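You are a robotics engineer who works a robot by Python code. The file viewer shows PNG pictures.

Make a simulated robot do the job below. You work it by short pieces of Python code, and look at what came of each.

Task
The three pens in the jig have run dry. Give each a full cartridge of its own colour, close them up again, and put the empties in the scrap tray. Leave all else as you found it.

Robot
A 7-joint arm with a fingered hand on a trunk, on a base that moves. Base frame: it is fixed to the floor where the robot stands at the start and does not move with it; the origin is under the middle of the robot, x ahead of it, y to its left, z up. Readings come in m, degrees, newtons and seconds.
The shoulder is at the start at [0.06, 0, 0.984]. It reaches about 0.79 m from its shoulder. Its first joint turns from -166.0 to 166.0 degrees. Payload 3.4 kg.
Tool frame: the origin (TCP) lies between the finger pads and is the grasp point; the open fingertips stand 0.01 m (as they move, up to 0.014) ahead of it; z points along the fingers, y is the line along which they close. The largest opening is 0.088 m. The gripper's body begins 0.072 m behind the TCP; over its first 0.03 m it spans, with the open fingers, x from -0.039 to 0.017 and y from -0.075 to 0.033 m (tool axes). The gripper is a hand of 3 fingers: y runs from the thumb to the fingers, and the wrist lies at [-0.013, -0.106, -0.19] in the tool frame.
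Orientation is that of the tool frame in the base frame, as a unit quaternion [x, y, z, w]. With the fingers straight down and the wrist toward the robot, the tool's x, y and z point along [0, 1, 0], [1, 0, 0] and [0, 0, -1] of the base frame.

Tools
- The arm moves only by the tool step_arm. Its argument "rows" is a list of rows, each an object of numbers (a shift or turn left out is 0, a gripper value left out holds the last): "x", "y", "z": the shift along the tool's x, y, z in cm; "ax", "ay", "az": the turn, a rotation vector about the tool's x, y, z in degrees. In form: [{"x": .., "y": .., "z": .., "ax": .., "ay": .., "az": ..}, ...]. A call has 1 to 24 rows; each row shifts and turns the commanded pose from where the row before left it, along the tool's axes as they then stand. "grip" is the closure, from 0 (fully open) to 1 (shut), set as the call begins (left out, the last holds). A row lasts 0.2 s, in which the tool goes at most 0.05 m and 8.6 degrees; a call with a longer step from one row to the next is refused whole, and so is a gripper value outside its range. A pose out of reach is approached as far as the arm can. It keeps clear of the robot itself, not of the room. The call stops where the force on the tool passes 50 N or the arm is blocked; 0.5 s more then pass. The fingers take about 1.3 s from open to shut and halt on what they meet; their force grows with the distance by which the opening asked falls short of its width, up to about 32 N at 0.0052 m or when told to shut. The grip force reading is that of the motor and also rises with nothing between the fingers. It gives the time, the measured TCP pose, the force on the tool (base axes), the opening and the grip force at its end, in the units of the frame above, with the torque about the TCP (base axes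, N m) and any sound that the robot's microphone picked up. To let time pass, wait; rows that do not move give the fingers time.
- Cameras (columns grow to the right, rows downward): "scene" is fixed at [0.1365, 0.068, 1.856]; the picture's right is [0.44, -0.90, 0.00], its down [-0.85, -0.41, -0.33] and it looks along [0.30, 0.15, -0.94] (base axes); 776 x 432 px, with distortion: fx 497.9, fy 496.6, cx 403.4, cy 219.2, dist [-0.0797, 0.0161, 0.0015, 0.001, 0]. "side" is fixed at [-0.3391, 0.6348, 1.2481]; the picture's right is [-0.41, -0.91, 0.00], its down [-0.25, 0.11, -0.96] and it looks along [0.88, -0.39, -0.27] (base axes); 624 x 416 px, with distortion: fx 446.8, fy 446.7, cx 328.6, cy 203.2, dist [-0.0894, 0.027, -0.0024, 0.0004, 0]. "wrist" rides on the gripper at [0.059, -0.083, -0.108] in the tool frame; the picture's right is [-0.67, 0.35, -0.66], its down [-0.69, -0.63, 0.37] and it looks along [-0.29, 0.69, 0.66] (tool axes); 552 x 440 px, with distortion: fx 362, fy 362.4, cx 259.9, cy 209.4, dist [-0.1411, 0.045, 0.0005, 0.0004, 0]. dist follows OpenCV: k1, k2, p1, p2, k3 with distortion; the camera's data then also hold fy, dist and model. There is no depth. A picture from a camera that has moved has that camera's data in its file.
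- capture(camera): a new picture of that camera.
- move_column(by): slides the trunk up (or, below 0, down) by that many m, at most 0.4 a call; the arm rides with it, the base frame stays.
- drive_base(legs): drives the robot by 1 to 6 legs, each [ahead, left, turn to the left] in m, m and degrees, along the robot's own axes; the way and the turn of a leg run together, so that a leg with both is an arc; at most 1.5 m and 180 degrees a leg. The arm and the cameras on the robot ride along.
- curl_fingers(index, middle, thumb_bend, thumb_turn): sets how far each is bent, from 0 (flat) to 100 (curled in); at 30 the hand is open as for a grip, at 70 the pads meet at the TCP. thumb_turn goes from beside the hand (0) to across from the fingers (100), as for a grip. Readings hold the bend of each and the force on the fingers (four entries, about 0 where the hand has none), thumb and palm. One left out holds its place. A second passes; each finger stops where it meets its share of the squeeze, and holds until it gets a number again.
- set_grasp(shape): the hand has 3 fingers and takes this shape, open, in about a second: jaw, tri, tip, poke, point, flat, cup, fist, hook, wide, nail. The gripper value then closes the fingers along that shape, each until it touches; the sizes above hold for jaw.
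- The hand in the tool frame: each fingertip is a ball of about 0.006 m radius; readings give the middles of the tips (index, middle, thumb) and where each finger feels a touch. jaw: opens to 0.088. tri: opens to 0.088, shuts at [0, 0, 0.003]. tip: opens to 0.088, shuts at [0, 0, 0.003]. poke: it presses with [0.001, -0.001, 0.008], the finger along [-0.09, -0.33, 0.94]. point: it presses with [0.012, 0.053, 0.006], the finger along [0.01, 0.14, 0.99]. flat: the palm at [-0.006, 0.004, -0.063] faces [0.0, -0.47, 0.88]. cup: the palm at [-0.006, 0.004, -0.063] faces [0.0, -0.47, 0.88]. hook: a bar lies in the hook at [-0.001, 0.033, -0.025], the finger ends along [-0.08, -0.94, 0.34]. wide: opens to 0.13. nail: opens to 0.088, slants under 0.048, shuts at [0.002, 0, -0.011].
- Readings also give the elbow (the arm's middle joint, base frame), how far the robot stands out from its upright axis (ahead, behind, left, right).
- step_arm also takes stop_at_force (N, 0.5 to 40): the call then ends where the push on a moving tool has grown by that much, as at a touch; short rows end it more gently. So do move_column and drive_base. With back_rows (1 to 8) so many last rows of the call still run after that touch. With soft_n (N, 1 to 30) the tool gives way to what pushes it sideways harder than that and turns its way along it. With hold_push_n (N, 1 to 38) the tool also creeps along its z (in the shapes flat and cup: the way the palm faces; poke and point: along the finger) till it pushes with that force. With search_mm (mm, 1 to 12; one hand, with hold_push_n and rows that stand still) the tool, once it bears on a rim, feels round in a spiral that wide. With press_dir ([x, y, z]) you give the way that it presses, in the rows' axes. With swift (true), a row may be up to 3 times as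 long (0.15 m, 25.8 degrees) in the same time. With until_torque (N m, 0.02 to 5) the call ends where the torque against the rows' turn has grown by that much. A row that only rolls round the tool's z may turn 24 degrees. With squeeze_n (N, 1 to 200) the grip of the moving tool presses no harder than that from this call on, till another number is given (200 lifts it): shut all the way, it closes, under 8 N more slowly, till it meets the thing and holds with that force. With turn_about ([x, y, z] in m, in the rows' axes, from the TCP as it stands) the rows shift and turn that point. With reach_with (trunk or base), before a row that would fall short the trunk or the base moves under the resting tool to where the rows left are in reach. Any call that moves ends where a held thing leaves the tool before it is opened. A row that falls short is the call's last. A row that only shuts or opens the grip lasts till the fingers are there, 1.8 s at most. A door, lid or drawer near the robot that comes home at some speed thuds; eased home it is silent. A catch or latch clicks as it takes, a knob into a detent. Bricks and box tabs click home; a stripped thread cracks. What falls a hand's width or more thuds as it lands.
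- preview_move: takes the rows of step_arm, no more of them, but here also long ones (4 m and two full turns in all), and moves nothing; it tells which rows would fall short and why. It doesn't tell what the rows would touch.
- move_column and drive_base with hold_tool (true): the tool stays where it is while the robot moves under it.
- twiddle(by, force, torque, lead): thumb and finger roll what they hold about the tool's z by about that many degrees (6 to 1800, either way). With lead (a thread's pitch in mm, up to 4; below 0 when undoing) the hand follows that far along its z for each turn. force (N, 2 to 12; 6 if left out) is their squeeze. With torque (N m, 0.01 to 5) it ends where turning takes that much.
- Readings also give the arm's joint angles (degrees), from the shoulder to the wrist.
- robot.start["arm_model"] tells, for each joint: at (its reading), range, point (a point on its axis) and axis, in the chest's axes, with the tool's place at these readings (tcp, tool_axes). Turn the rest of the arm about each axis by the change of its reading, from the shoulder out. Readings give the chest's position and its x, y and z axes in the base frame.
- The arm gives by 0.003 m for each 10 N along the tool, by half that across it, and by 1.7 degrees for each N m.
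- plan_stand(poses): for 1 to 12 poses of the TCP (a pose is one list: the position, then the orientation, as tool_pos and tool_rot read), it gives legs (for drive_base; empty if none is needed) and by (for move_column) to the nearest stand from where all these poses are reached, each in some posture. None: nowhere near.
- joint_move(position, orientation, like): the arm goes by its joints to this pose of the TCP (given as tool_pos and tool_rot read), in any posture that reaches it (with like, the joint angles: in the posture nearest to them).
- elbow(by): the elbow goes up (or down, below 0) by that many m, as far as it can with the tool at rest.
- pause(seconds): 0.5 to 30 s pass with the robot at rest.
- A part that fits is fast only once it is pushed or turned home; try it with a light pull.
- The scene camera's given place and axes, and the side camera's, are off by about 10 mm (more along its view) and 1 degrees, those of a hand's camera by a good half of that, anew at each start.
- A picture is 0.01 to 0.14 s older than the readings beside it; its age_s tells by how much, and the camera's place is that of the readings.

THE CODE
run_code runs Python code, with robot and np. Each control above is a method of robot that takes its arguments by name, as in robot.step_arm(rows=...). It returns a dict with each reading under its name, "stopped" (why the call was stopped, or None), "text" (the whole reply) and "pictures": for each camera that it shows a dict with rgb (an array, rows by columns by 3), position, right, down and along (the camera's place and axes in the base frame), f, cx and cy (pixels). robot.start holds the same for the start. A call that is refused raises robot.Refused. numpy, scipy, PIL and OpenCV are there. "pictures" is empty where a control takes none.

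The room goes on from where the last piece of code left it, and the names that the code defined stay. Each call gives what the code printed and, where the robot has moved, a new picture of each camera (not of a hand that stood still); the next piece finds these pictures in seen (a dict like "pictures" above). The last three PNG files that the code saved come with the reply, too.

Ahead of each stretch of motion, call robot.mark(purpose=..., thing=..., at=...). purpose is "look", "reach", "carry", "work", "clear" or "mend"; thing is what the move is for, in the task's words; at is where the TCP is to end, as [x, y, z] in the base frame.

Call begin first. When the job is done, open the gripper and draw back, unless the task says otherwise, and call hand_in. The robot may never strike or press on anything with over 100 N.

Request:
begin()

```text
The code runs in /workdir/runs/start0.
clock: 0.0
tool_pos: [0.3152, -0.2363, 1.0105]
tool_rot: [0.707, 0.707, 0.0, 0.0]
wrist_force: [-0.1, 0.2, 0.6]
moment: [-0.01, -0.03, -0.02]
finger_gap: 0.0877
grasp_force: 0.0
shape: jaw
bend: [30.0, 30.0, 30.0, 97.0]
finger forces: [0.0, 0.1, 0.0, 0.0, 0.0, 0.1]
fingertips: [[0.0043, 0.0497, 0.0023], [-0.0088, 0.05, 0.003], [-0.0004, -0.0502, 0.0013]]
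joint angles: [13.7, -15.2, -39.1, 116.1, 24.1, 55.0, -64.1]
elbow: [0.0141, -0.0115, 1.2454]
trunk travel left (down, up): [-0.457, 0.133]
robot x, y, heading: [0.0021, 0.0021, -0.0]
stands out: [0.379, 0.245, 0.238, 0.3]
chest position: [-0.0001, 0.0, 0.9829]
chest axes: [[1.0, 0.0, 0.0008], [0.0, 1.0, -0.0002], [-0.0008, 0.0002, 1.0]]
at 0 s; pictures: scene, wrist, side
```

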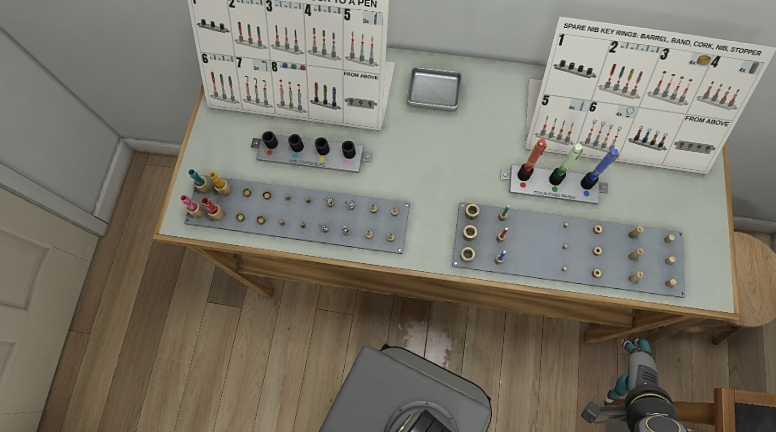

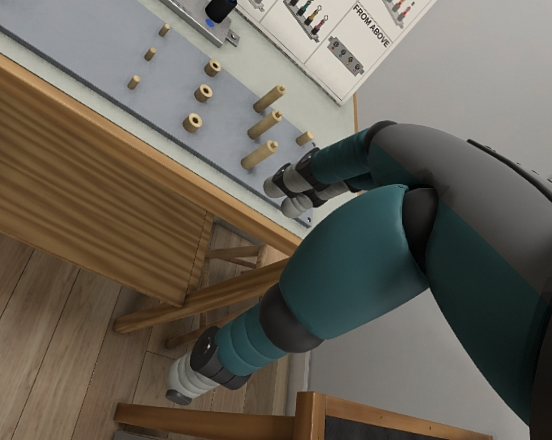

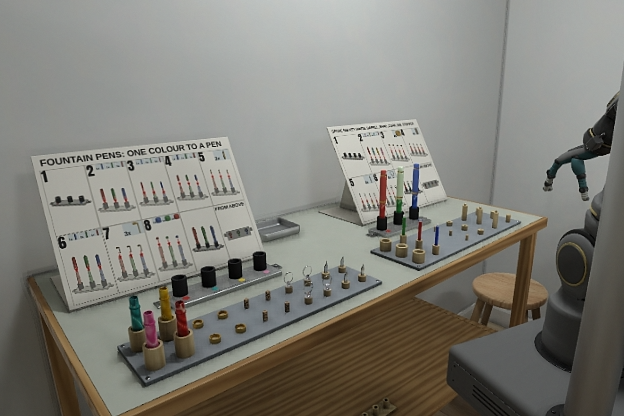

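```python
from PIL import Image
import cv2, json
print(robot.start.keys())
P=robot.start['pictures']
for k,v in P.items():
    print(k,{a:(b if a!='rgb' else b.shape) for a,b in v.items()})
def crop(img,box,s,name):
    im=Image.fromarray(img).crop(box); im=im.resize((im.width*s,im.height*s),Image.LANCZOS); im.save(name)
crop(P['scene']['rgb'],(440,110,720,310),5,'a.png')
crop(P['side']['rgb'],(320,110,560,290),6,'b.png')
crop(P['scene']['rgb'],(170,0,480,270),4,'c.png')
print(robot.start['arm_model'])
```

```text
dict_keys(['stopped', 'text', 'clock', 'tool_pos', 'tool_rot', 'wrist_force', 'moment', 'finger_gap', 'grasp_force', 'shape', 'bend', 'finger forces', 'fingertips', 'joint angles', 'elbow', 'trunk travel left (down, up)', 'robot x, y, heading', 'stands out', 'chest position', 'chest axes', 'pictures', 'arm_model'])
scene {'position': array([0.1365, 0.068 , 1.856 ]), 'right': array([ 0.4377, -0.8991,  0.    ]), 'down': array([-0.8482, -0.413 , -0.3317]), 'along': array([ 0.2982,  0.1452, -0.9434]), 'f': 497.9, 'cx': 403.4, 'cy': 219.2, 'fy': 496.6, 'dist': array([-0.0797,  0.0161,  0.0015,  0.001 ,  0.    ]), 'model': 'radial', 'age_s': 0.021, 'rgb': (432, 776, 3)}
wrist {'position': array([ 0.2318, -0.1787,  1.1172]), 'right': array([ 0.3481, -0.6696,  0.656 ]), 'down': array([-0.629 , -0.6858, -0.3662]), 'along': array([ 0.6951, -0.2852, -0.6599]), 'f': 362.0, 'cx': 259.9, 'cy': 209.4, 'fy': 362.4, 'dist': array([-0.1411,  0.045 ,  0.0005,  0.0004,  0.    ]), 'model': 'radial', 'age_s': 0.023, 'rgb': (440, 552, 3)}
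side {'position': array([-0.3391,  0.6348,  1.2481]), 'right': array([-0.4066, -0.9136,  0.    ]), 'down': array([-0.249 ,  0.1108, -0.9621]), 'along': array([ 0.879 , -0.3912, -0.2725]), 'f': 446.8, 'cx': 328.6, 'cy': 203.2, 'fy': 446.7, 'dist': array([-0.0894,  0.027 , -0.0024,  0.0004,  0.    ]), 'model': 'radial', 'age_s': 0.02, 'rgb': (416, 624, 3)}
{'at': [13.69, -15.2, -39.13, 116.09, 24.09, 55.05, -64.06], 'range': [[-164.0, 164.0], [-84.0, 118.0], [-147.0, 147.0], [2.0, 147.0], [-164.0, 164.0], [-115.0, 115.0], [-172.0, 172.0]], 'point': [[0.0606, -0.0002, -0.1532], [0.0608, -0.0002, 0.0003], [0.0409, 0.0046, 0.0757], [0.0144, -0.0112, 0.2586], [0.0781, -0.0944, 0.2672], [0.2113, -0.2501, 0.216], [0.2534, -0.2501, 0.1601]], 'axis': [[-0.0008, 0.0002, -1.0], [0.2367, 0.9716, 0.0], [-0.2539, 0.0619, 0.9652], [0.7754, 0.6095, 0.165], [0.6309, -0.737, -0.2425], [0.7186, 0.4372, 0.5408], [0.6012, 0.0002, -0.7991]], 'slides': [False, False, False, False, False, False, False], 'tcp': [0.3171, -0.2374, 0.0261], 'tool_axes': [[0.0, 1.0, 0.0003], [1.0, 0.0, -0.0008], [-0.0008, 0.0003, -1.0]]}
at 0 s; pictures: a.png, b.png, c.png
```

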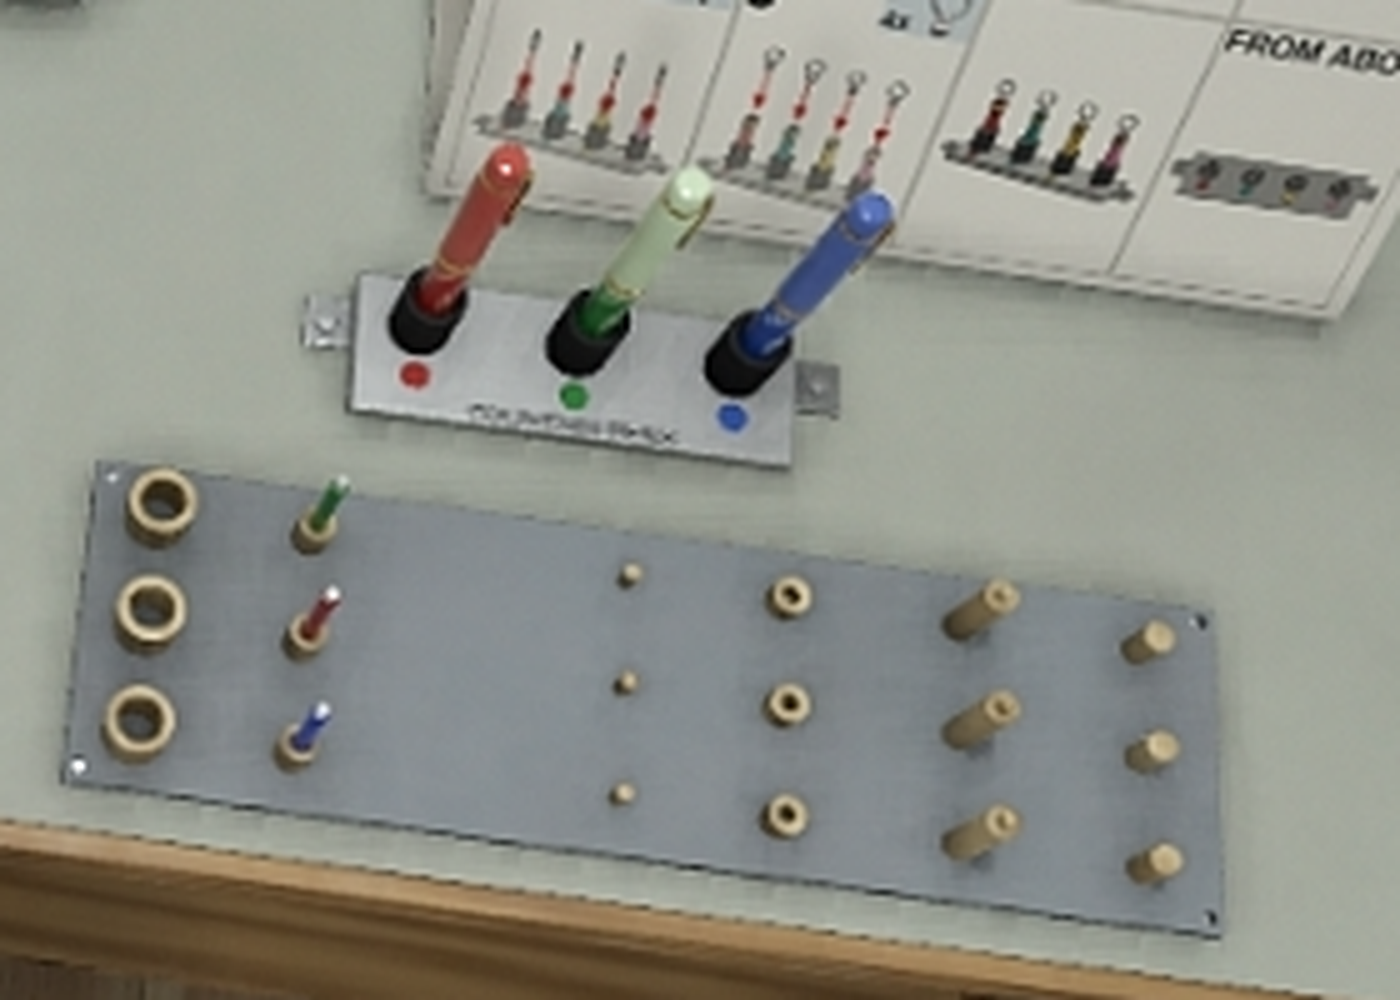

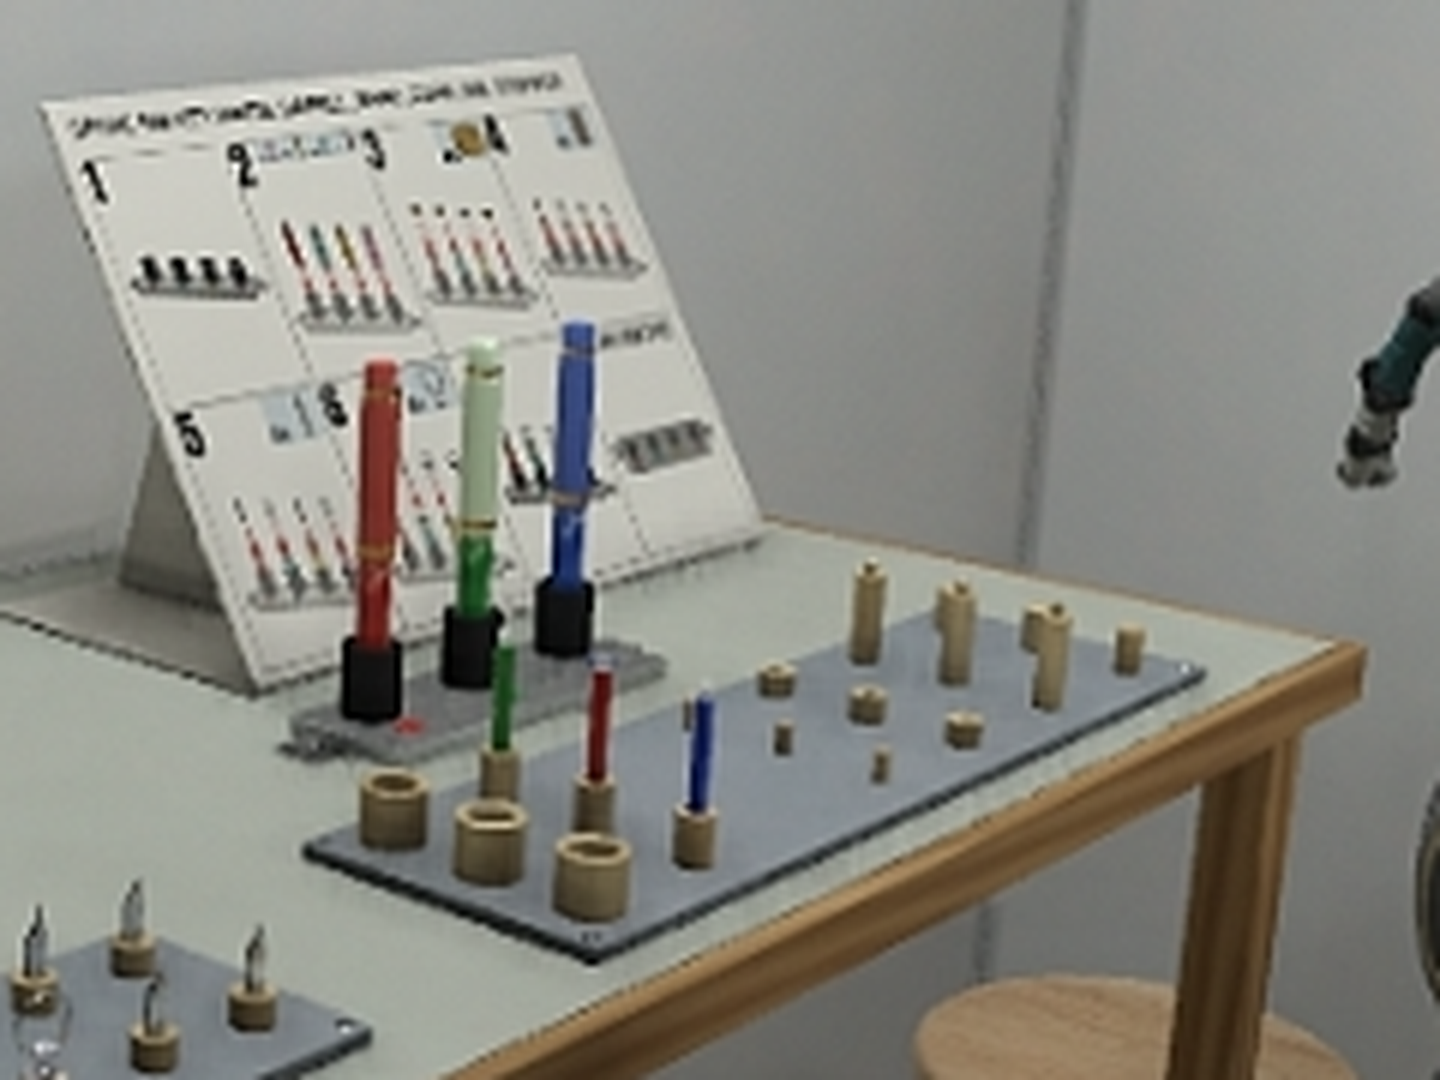

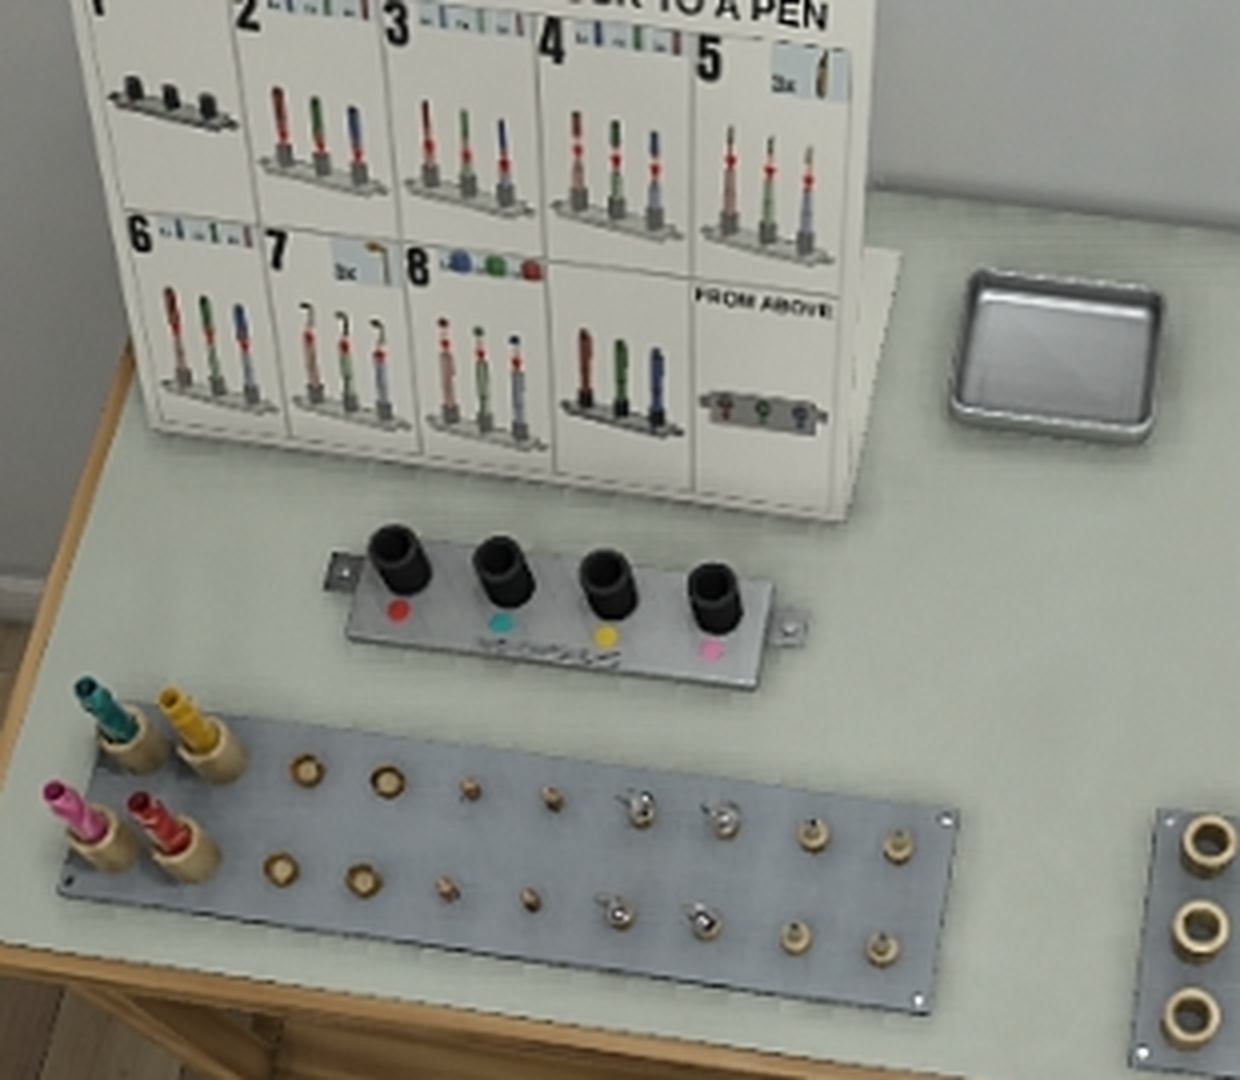

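```python
def avg(cam,n=8):
    ims=[]
    for i in range(n):
        r=robot.capture(camera=cam)
        ims.append(r['pictures'][cam]['rgb'].astype(float))
    return np.clip(np.mean(ims,0),0,255).astype(np.uint8), r
side,r=avg('side'); print(r['text'])
scene,r=avg('scene'); print(r['text'])
crop(side,(25,130,275,315),6,'a.png')
crop(scene,(185,0,395,135),7,'b.png')
crop(P['wrist']['rgb'],(100,0,420,240),4,'c.png')
```

```text
taken
taken
at 0 s; pictures: a.png, b.png, c.png
```

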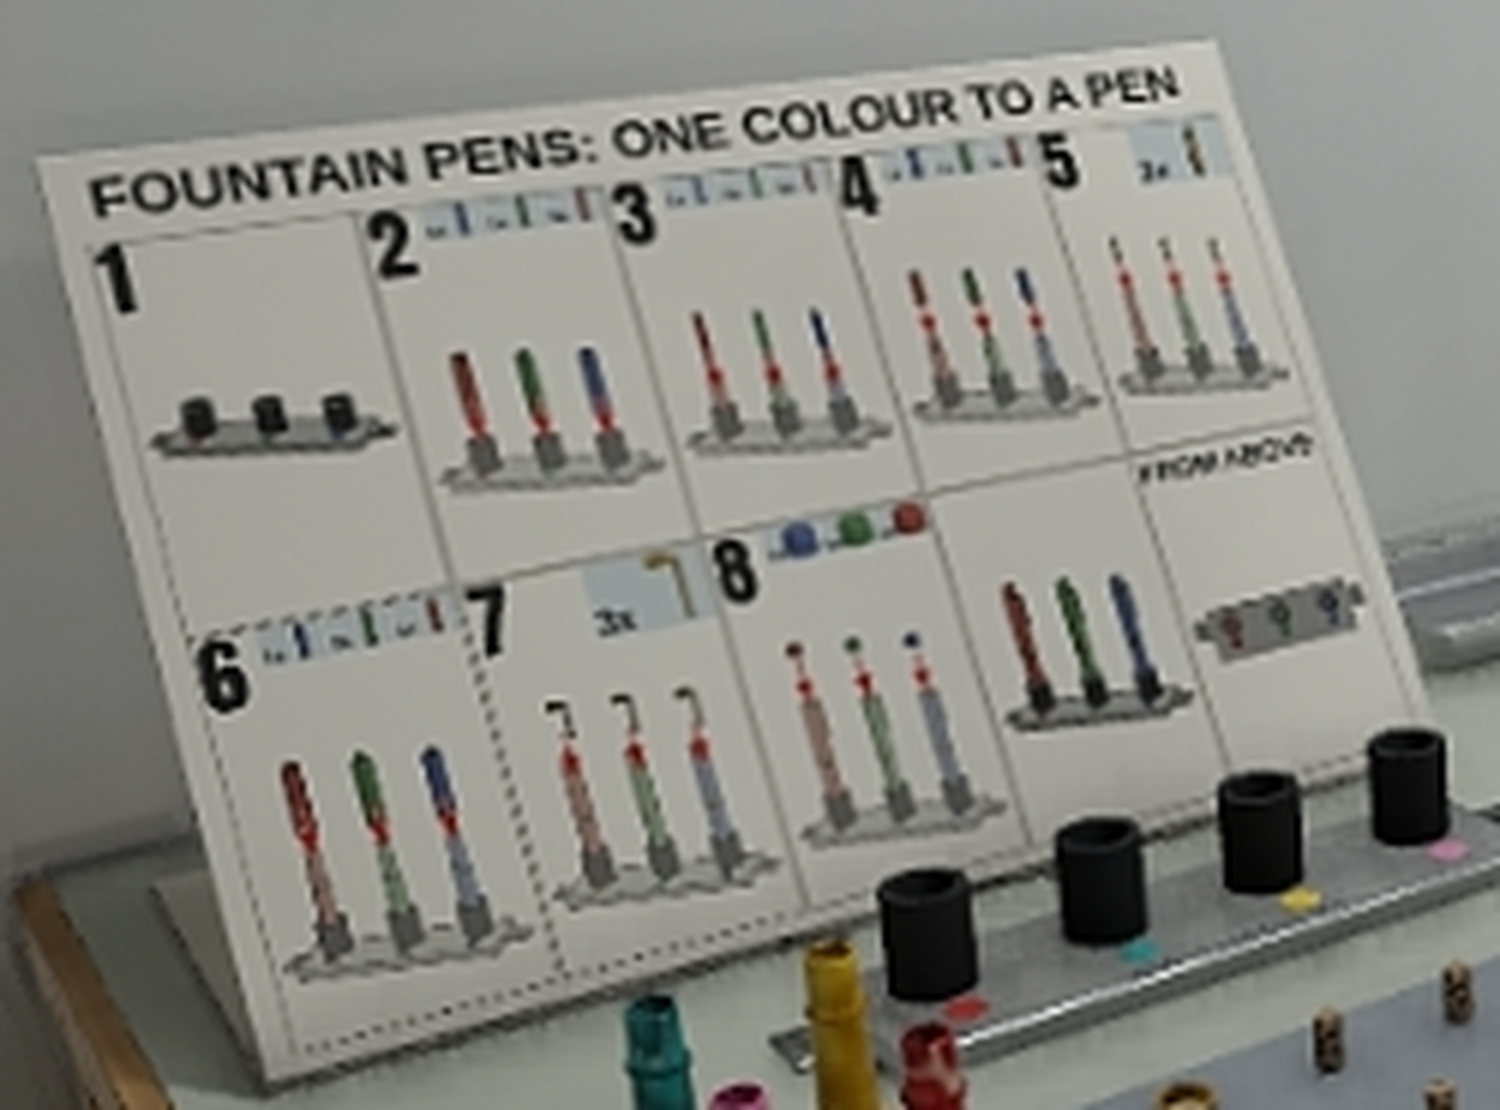

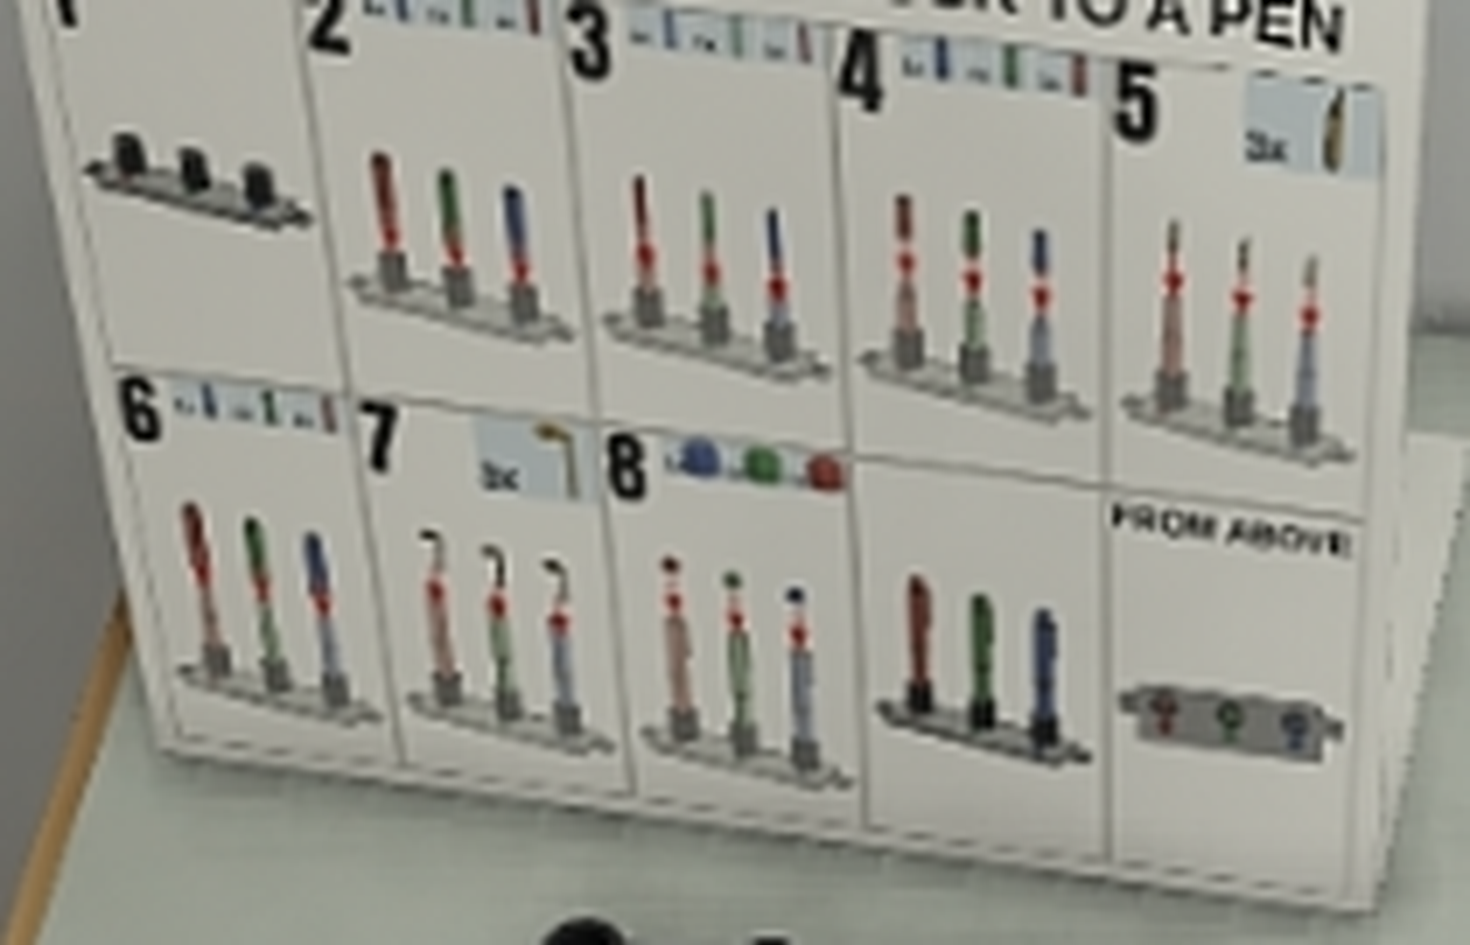

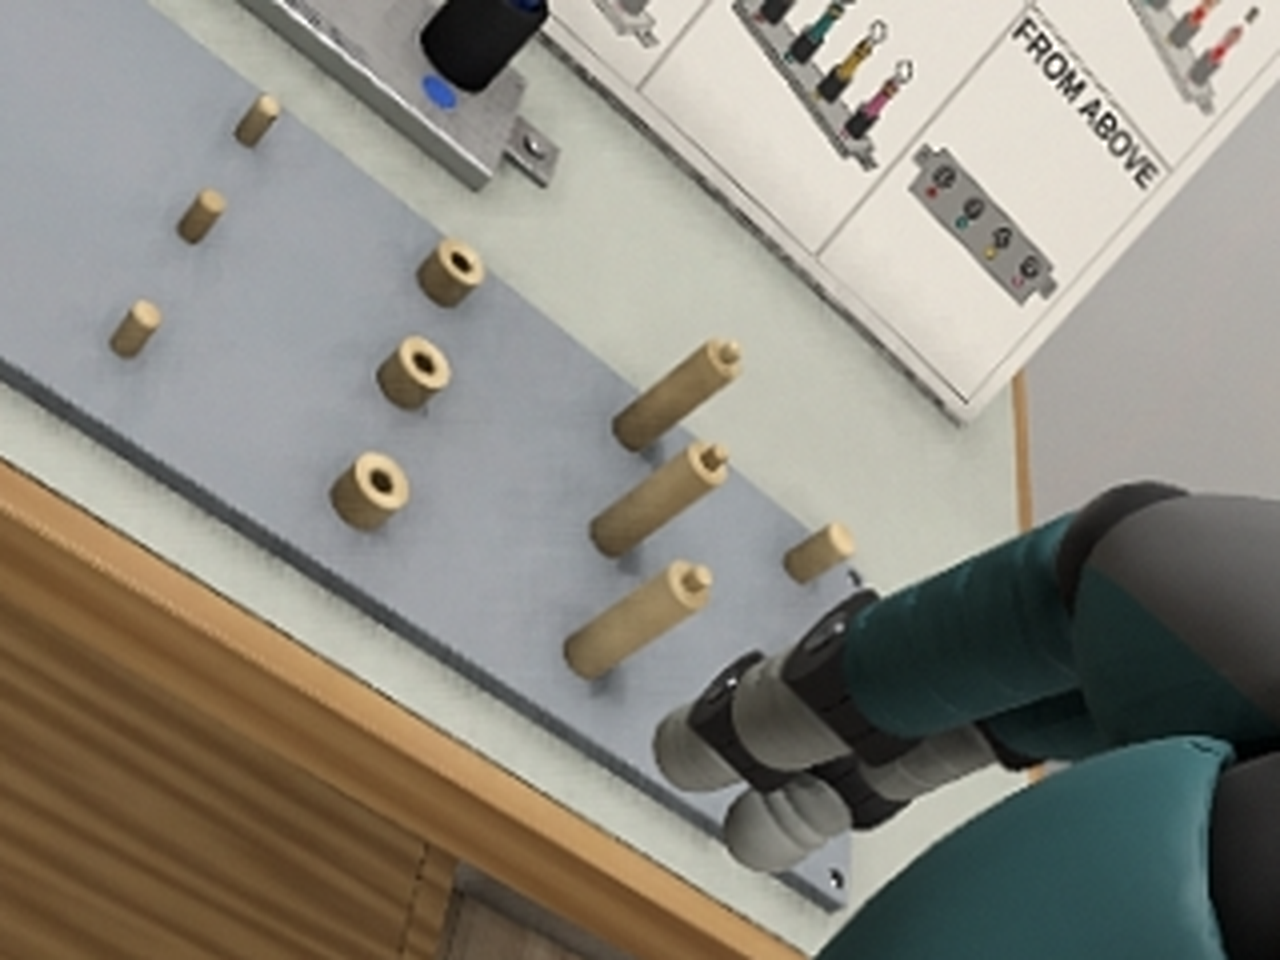

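```python
from scipy.spatial.transform import Rotation as Rot
from scipy.optimize import least_squares
np.set_printoptions(precision=4,suppress=True,linewidth=150)
def camof(p):
    R=np.array([p['right'],p['down'],p['along']],float)
    U,_,Vt=np.linalg.svd(R); R=U@Vt
    return dict(R=R,t=np.array(p['position'],float),K=np.array([[p['f'],0,p['cx']],[0,p['fy'],p['cy']],[0,0,1.]]),d=np.array(p['dist'],float))
def proj(c,X):
    X=np.atleast_2d(X); Y=(X-c['t'])@c['R'].T
    x=Y[:,0]/Y[:,2]; y=Y[:,1]/Y[:,2]; r2=x*x+y*y
    k1,k2,p1,p2,k3=c['d']; g=1+k1*r2+k2*r2*r2+k3*r2**3
    xd=x*g+2*p1*x*y+p2*(r2+2*x*x); yd=y*g+p1*(r2+2*y*y)+2*p2*x*y
    return np.stack([c['K'][0,0]*xd+c['K'][0,2],c['K'][1,1]*yd+c['K'][1,2]],1)
def ray(c,uv):
    n=cv2.undistortPointsIter(np.array(uv,float).reshape(-1,1,2),c['K'],c['d'],None,None,(cv2.TERM_CRITERIA_COUNT,50,0)).reshape(-1,2)
    d=np.c_[n,np.ones(len(n))]@c['R']; return d/np.linalg.norm(d,axis=1,keepdims=True)
def onz(c,uv,z):
    d=ray(c,uv); return c['t']+d*((z-c['t'][2])/d[:,2])[:,None]
def pert(c,p):
    c2=dict(c); c2['R']=Rot.from_rotvec(p[3:6]).as_matrix()@c['R']; c2['t']=c['t']+c['R'].T@p[:3]; return c2
C0={k:camof(v) for k,v in P.items()}
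def un(box,s): return lambda u,v:(box[0]+u/s-0.5,box[1]+v/s-0.5)
A=un((440,110),5);B=un((320,110),6);W=un((100,0),4);A2=un((170,0),4)
obs={
'scrFL':dict(scene=A(78,766),side=B(590,937)),
'scrFR':dict(scene=A(1211,917),side=B(1186,667),wrist=W(836,879)),
'scrBR':dict(scene=A(1199,622),wrist=W(853,578)),
'pin0':dict(scene=A(632,573),wrist=W(266,105)),
'pin1':dict(scene=A(627,681),side=B(783,723),wrist=W(211,200)),
'pin2':dict(scene=A(624,792),side=B(880,752),wrist=W(146,313)),
'nib0':dict(scene=A(790,595),side=B(776,671),wrist=W(460,262)),
'nib1':dict(scene=A(790,704),side=B(868,692),wrist=W(424,362)),
'nib2':dict(scene=A(787,815),side=B(964,719),wrist=W(381,481)),
'tall0':dict(scene=A(1002,594),side=B(870,563),wrist=W(731,351)),
'tall1':dict(scene=A(1003,706),side=B(960,583),wrist=W(716,456)),
'tall2':dict(scene=A(1002,820),side=B(1056,605),wrist=W(699,578)),
'peg0':dict(scene=A(1157,636),wrist=W(838,538)),
'peg1':dict(scene=A(1161,747),side=B(1037,607)),
'peg2':dict(scene=A(1165,860),side=B(1130,628)),
'cup0':dict(scene=A(162,500),side=B(394,782)),
'cup1':dict(scene=A(151,609),side=B(491,812)),
'cup2':dict(scene=A(140,720),side=B(593,847)),
'cartG':dict(scene=A(341,483),side=B(505,632)),
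'cartR':dict(scene=A(332,594),side=B(602,657)),
'cartB':dict(scene=A(321,710),side=B(704,683)),
'penR':dict(scene=A(510,160),side=B(381,362)),
'penG':dict(scene=A(692,183),side=B(483,340)),
'penB':dict(scene=A(873,208),side=B(578,322)),
'dotR':dict(scene=A(415,375),side=B(409,725)),
'dotB':dict(scene=A(732,417),wrist=W(440,91)),
}
def tri(cs,uvs):
    M=np.zeros((3,3));b=np.zeros(3)
    for c,uv in zip(cs,uvs):
        d=ray(c,uv)[0];Q=np.eye(3)-np.outer(d,d);M+=Q;b+=Q@c['t']
    return np.linalg.solve(M,b)
names=list(obs); X0=np.array([tri([C0[k] for k in obs[n]],list(obs[n].values())) for n in names])
ks=['scene','side','wrist']
def res(x):
    cs={k:pert(C0[k],x[6*i:6*i+6]) for i,k in enumerate(ks)}
    X=x[18:].reshape(-1,3); r=[]
    for n,p in zip(names,X):
        for k,uv in obs[n].items(): r+=list((proj(cs[k],p)[0]-uv)/0.4)
    for i,k in enumerate(ks):
        s=0.55 if k=='wrist' else 1
        r+=list(x[6*i:6*i+3]/(np.array([.006,.006,.01])*s))+list(x[6*i+3:6*i+6]/(np.radians(.6)*s))
    D=dict(zip(names,X))
    for g in [('scrFL','scrFR','scrBR'),('pin0','pin1','pin2'),('nib0','nib1','nib2'),('tall0','tall1','tall2'),('peg0','peg1','peg2'),('cup0','cup1','cup2'),('cartG','cartR','cartB'),('penR','penG','penB'),('dotR','dotB')]:
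        for a in g[1:]: r.append((D[a][2]-D[g[0]][2])/0.0004)
    return np.array(r)
s=least_squares(res,np.r_[np.zeros(18),X0.ravel()],x_scale=0.01)
print(s.cost,s.x[:18].reshape(3,6))
C1={k:pert(C0[k],s.x[6*i:6*i+6]) for i,k in enumerate(ks)}
X1=dict(zip(names,s.x[18:].reshape(-1,3)))
for n,p in zip(names,X0): print(n,p,X1[n])
```

```text
10.420794942712327 [[-0.0006 -0.0003 -0.0094  0.0021  0.011   0.0039]
 [ 0.0003 -0.0002  0.0081 -0.0085  0.0005 -0.0068]
 [-0.0009  0.0003  0.0003  0.0057 -0.0057  0.0075]]
scrFL [0.4155 0.0831 0.845 ] [0.406  0.0926 0.8587]
scrFR [ 0.5613 -0.3661  0.849 ] [ 0.5537 -0.3572  0.8585]
scrBR [ 0.6806 -0.3194  0.8597] [ 0.6776 -0.3162  0.8587]
pin0 [ 0.5801 -0.0865  0.8808] [ 0.5823 -0.0833  0.8724]
pin1 [ 0.5396 -0.1016  0.8689] [ 0.5366 -0.0984  0.8725]
pin2 [ 0.4946 -0.1169  0.8677] [ 0.491  -0.1135  0.8723]
nib0 [ 0.6077 -0.152   0.866 ] [ 0.6034 -0.148   0.871 ]
nib1 [ 0.5616 -0.1673  0.8667] [ 0.5578 -0.1632  0.8711]
nib2 [ 0.5163 -0.1825  0.8653] [ 0.5119 -0.1781  0.8709]
tall0 [ 0.6307 -0.2244  0.9026] [ 0.6262 -0.2199  0.907 ]
tall1 [ 0.5852 -0.2395  0.9021] [ 0.5804 -0.2349  0.907 ]
tall2 [ 0.5395 -0.2546  0.9015] [ 0.5347 -0.2498  0.907 ]
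peg0 [ 0.6553 -0.2968  0.88  ] [ 0.6517 -0.2935  0.8795]
peg1 [ 0.6149 -0.3232  0.8675] [ 0.6057 -0.3092  0.8795]
peg2 [ 0.5683 -0.3383  0.8677] [ 0.56   -0.3245  0.8795]
cup0 [0.5311 0.0985 0.8692] [0.5194 0.1079 0.8841]
cup1 [0.4838 0.0832 0.8705] [0.4734 0.0926 0.8842]
cup2 [0.4376 0.0679 0.8702] [0.4278 0.0775 0.8841]
cartG [0.5503 0.0351 0.9188] [0.5393 0.0447 0.9321]
cartR [0.5038 0.0202 0.9198] [0.4941 0.0298 0.9321]
cartB [0.4568 0.0059 0.9211] [0.4482 0.0153 0.9322]
penR [0.6633 0.0299 1.0106] [0.6512 0.0389 1.0227]
penG [ 0.6849 -0.037   1.0114] [ 0.6733 -0.0273  1.0227]
penB [ 0.7065 -0.1042  1.011 ] [ 0.6947 -0.0936  1.0227]
dotR [0.6442 0.0217 0.8464] [0.6307 0.0327 0.8626]
dotB [ 0.672  -0.1029  0.8705] [ 0.6745 -0.0998  0.8627]
at 0 s; pictures: none, as the robot has not moved
```

```python
import pickle
YAW=18.2
def Ryaw(d):
    a=np.radians(d); return np.array([[-np.sin(a),np.cos(a),0],[np.cos(a),np.sin(a),0],[0,0,-1.]]).T
def quat(R): return Rot.from_matrix(R).as_quat().tolist()
last=robot.start
LOG=[]
def pose(r=None):
    r=r or last
    return np.array(r['tool_pos'],float),Rot.from_quat(r['tool_rot']).as_matrix()
def mkrows(p0,R0,pts,Rs):
    rows=[];p=np.array(p0,float);R=R0.copy()
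    for q,Q in zip(pts,Rs):
        d=R.T@(np.array(q)-p)*100; w=np.degrees(Rot.from_matrix(R.T@Q).as_rotvec())
        rows.append(dict(x=float(d[0]),y=float(d[1]),z=float(d[2]),ax=float(w[0]),ay=float(w[1]),az=float(w[2])))
        p=np.array(q,float);R=Q
    return rows
print(onz(C1['scene'],[(434,88),(411,70),(460,73),(408,104),(457,109)],0.86))
print('card',onz(C1['scene'],[(525,148),(706,173),(207,107),(381,129)],0.853))
p0,R0=pose()
Rb=Ryaw(YAW)
keys=dict(penB=X1['penB']+[0,0,.08],penBl=X1['penB']-[0,0,.08],penR=X1['penR']+[0,0,.08],peg=X1['peg0']+[0,0,.04],pin=X1['pin0']+[0,0,.01],cartB=X1['cartB'],cartG=X1['cartG'],scrap=np.array([0.73,0.28,0.89]))
for k,v in keys.items():
    r=robot.preview_move(rows=mkrows(p0,R0,[[v[0],v[1],1.08],v],[Rb,Rb])); print(k,r['text'])
print(robot.plan_stand(poses=[list(v)+quat(Rb) for v in keys.values()]))
```

```text
[[0.7722 0.3133 0.86  ]
 [0.7944 0.3849 0.86  ]
 [0.8385 0.2754 0.86  ]
 [0.7053 0.3491 0.86  ]
 [0.7434 0.2407 0.86  ]]
card [[ 0.7227  0.0609  0.853 ]
 [ 0.8513 -0.3357  0.853 ]
 [ 0.4945  0.7817  0.853 ]
 [ 0.6216  0.3773  0.853 ]]
penB would fall short: row 1, 2 (row 1: the arm is stretched; short by 0.061 m and 3.0 degrees; no clear posture reaches the last pose from here; it does with the base 0.2 m ahead and 0.0 to the left; it does with the tool turned by [-14.0, -27.0, 0.0] degrees about the base axes; with reach_with the robot looks for a place from which the rows are in reach)
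fingertips at the last pose, as now bent (base frame): [[0.741, -0.074, 1.1], [0.746, -0.087, 1.099], [0.648, -0.11, 1.101]]
penBl would fall short: row 1, 2 (row 1: the arm is stretched; short by 0.061 m and 3.0 degrees; another posture of the arm reaches the last pose; with reach_with the robot looks for a place from which the rows are in reach)
fingertips at the last pose, as now bent (base frame): [[0.741, -0.074, 0.94], [0.746, -0.087, 0.939], [0.648, -0.11, 0.941]]
penR would fall short: row 2 (row 2: the arm is stretched; short by 0.012 m and 0.0 degrees; the last pose is in reach with the trunk moved by 0.05 m; with reach_with the robot looks for a place from which the rows are in reach)
fingertips at the last pose, as now bent (base frame): [[0.697, 0.058, 1.1], [0.703, 0.045, 1.099], [0.605, 0.022, 1.101]]
peg would fall short: row 1, 2 (row 1: the arm is stretched; short by 0.095 m and 5.0 degrees; no clear posture reaches the last pose from here; it does with the base 0.071 m ahead and -0.071 to the left; it does with the tool turned by [-14.0, -27.0, 0.0] degrees about the base axes; with reach_with the robot looks for a place from which the rows are in reach)
fingertips at the last pose, as now bent (base frame): [[0.698, -0.274, 0.917], [0.703, -0.287, 0.916], [0.605, -0.31, 0.918]]
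pin every row is in reach
fingertips at the last pose, as now bent (base frame): [[0.628, -0.064, 0.879], [0.634, -0.077, 0.878], [0.536, -0.1, 0.88]]
cartB every row is in reach
fingertips at the last pose, as now bent (base frame): [[0.494, 0.034, 0.929], [0.5, 0.022, 0.928], [0.402, -0.001, 0.93]]
cartG every row is in reach
fingertips at the last pose, as now bent (base frame): [[0.585, 0.064, 0.929], [0.591, 0.051, 0.928], [0.493, 0.028, 0.93]]
scrap would fall short: row 1, 2 (row 1: the arm is stretched; short by 0.134 m and 4.0 degrees; no clear posture reaches the last pose from here; it does with the base 0.2 m ahead and 0.0 to the left; with reach_with the robot looks for a place from which the rows are in reach)
fingertips at the last pose, as now bent (base frame): [[0.776, 0.299, 0.887], [0.781, 0.286, 0.886], [0.684, 0.264, 0.888]]
{'stopped': None, 'text': 'legs: [[0.375, 0.075, 0.0], [0.0, 0.0, 15.0]]\nby: -0.1', 'legs': [[0.375, 0.075, 0.0], [0.0, 0.0, 15.0]], 'by': -0.1, 'pictures': {}}
at 0 s; pictures: scene, wrist, side
```

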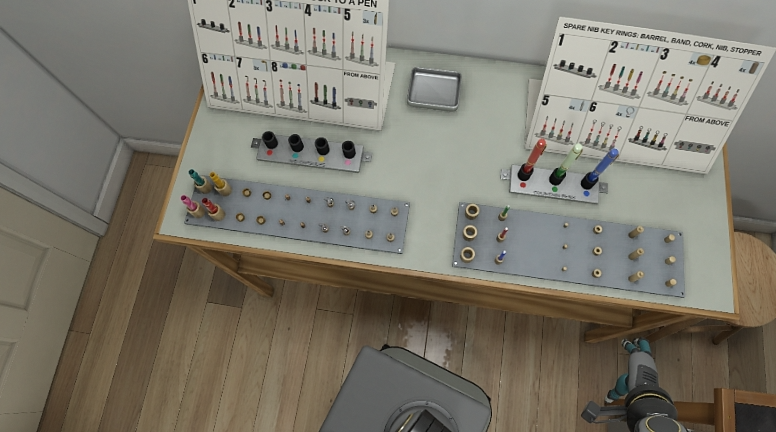

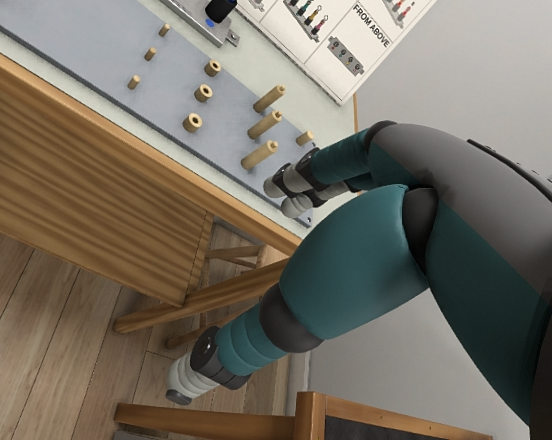

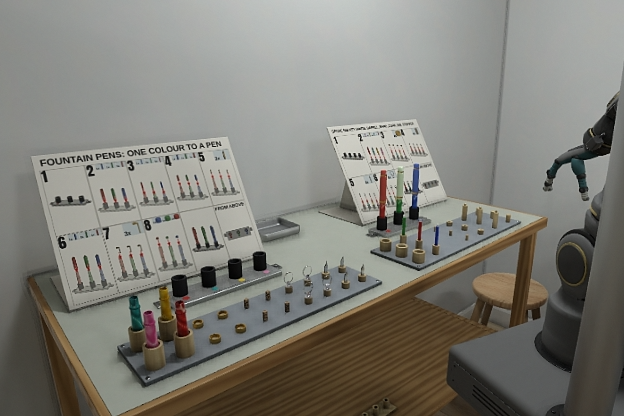

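```python
crop(scene,(150,220,560,432),3,'a.png')
crop(side,(300,190,624,416),4,'b.png')
crop(scene,(520,220,776,432),4,'c.png')
nb=np.array([np.cos(np.radians(YAW)),np.sin(np.radians(YAW)),0]); lb=np.array([-nb[1],nb[0],0])
def bench(p): p=np.atleast_2d(p); return np.c_[p@nb,p@lb,p[:,2]]
print(bench(onz(C1['scene'],[(155,237),(738,318),(450,280)],0.853)))
```

```text
[[ 0.3808  0.6127  0.853 ]
 [ 0.3788 -0.6345  0.853 ]
 [ 0.378  -0.0326  0.853 ]]
at 0 s; pictures: a.png, b.png, c.png
```

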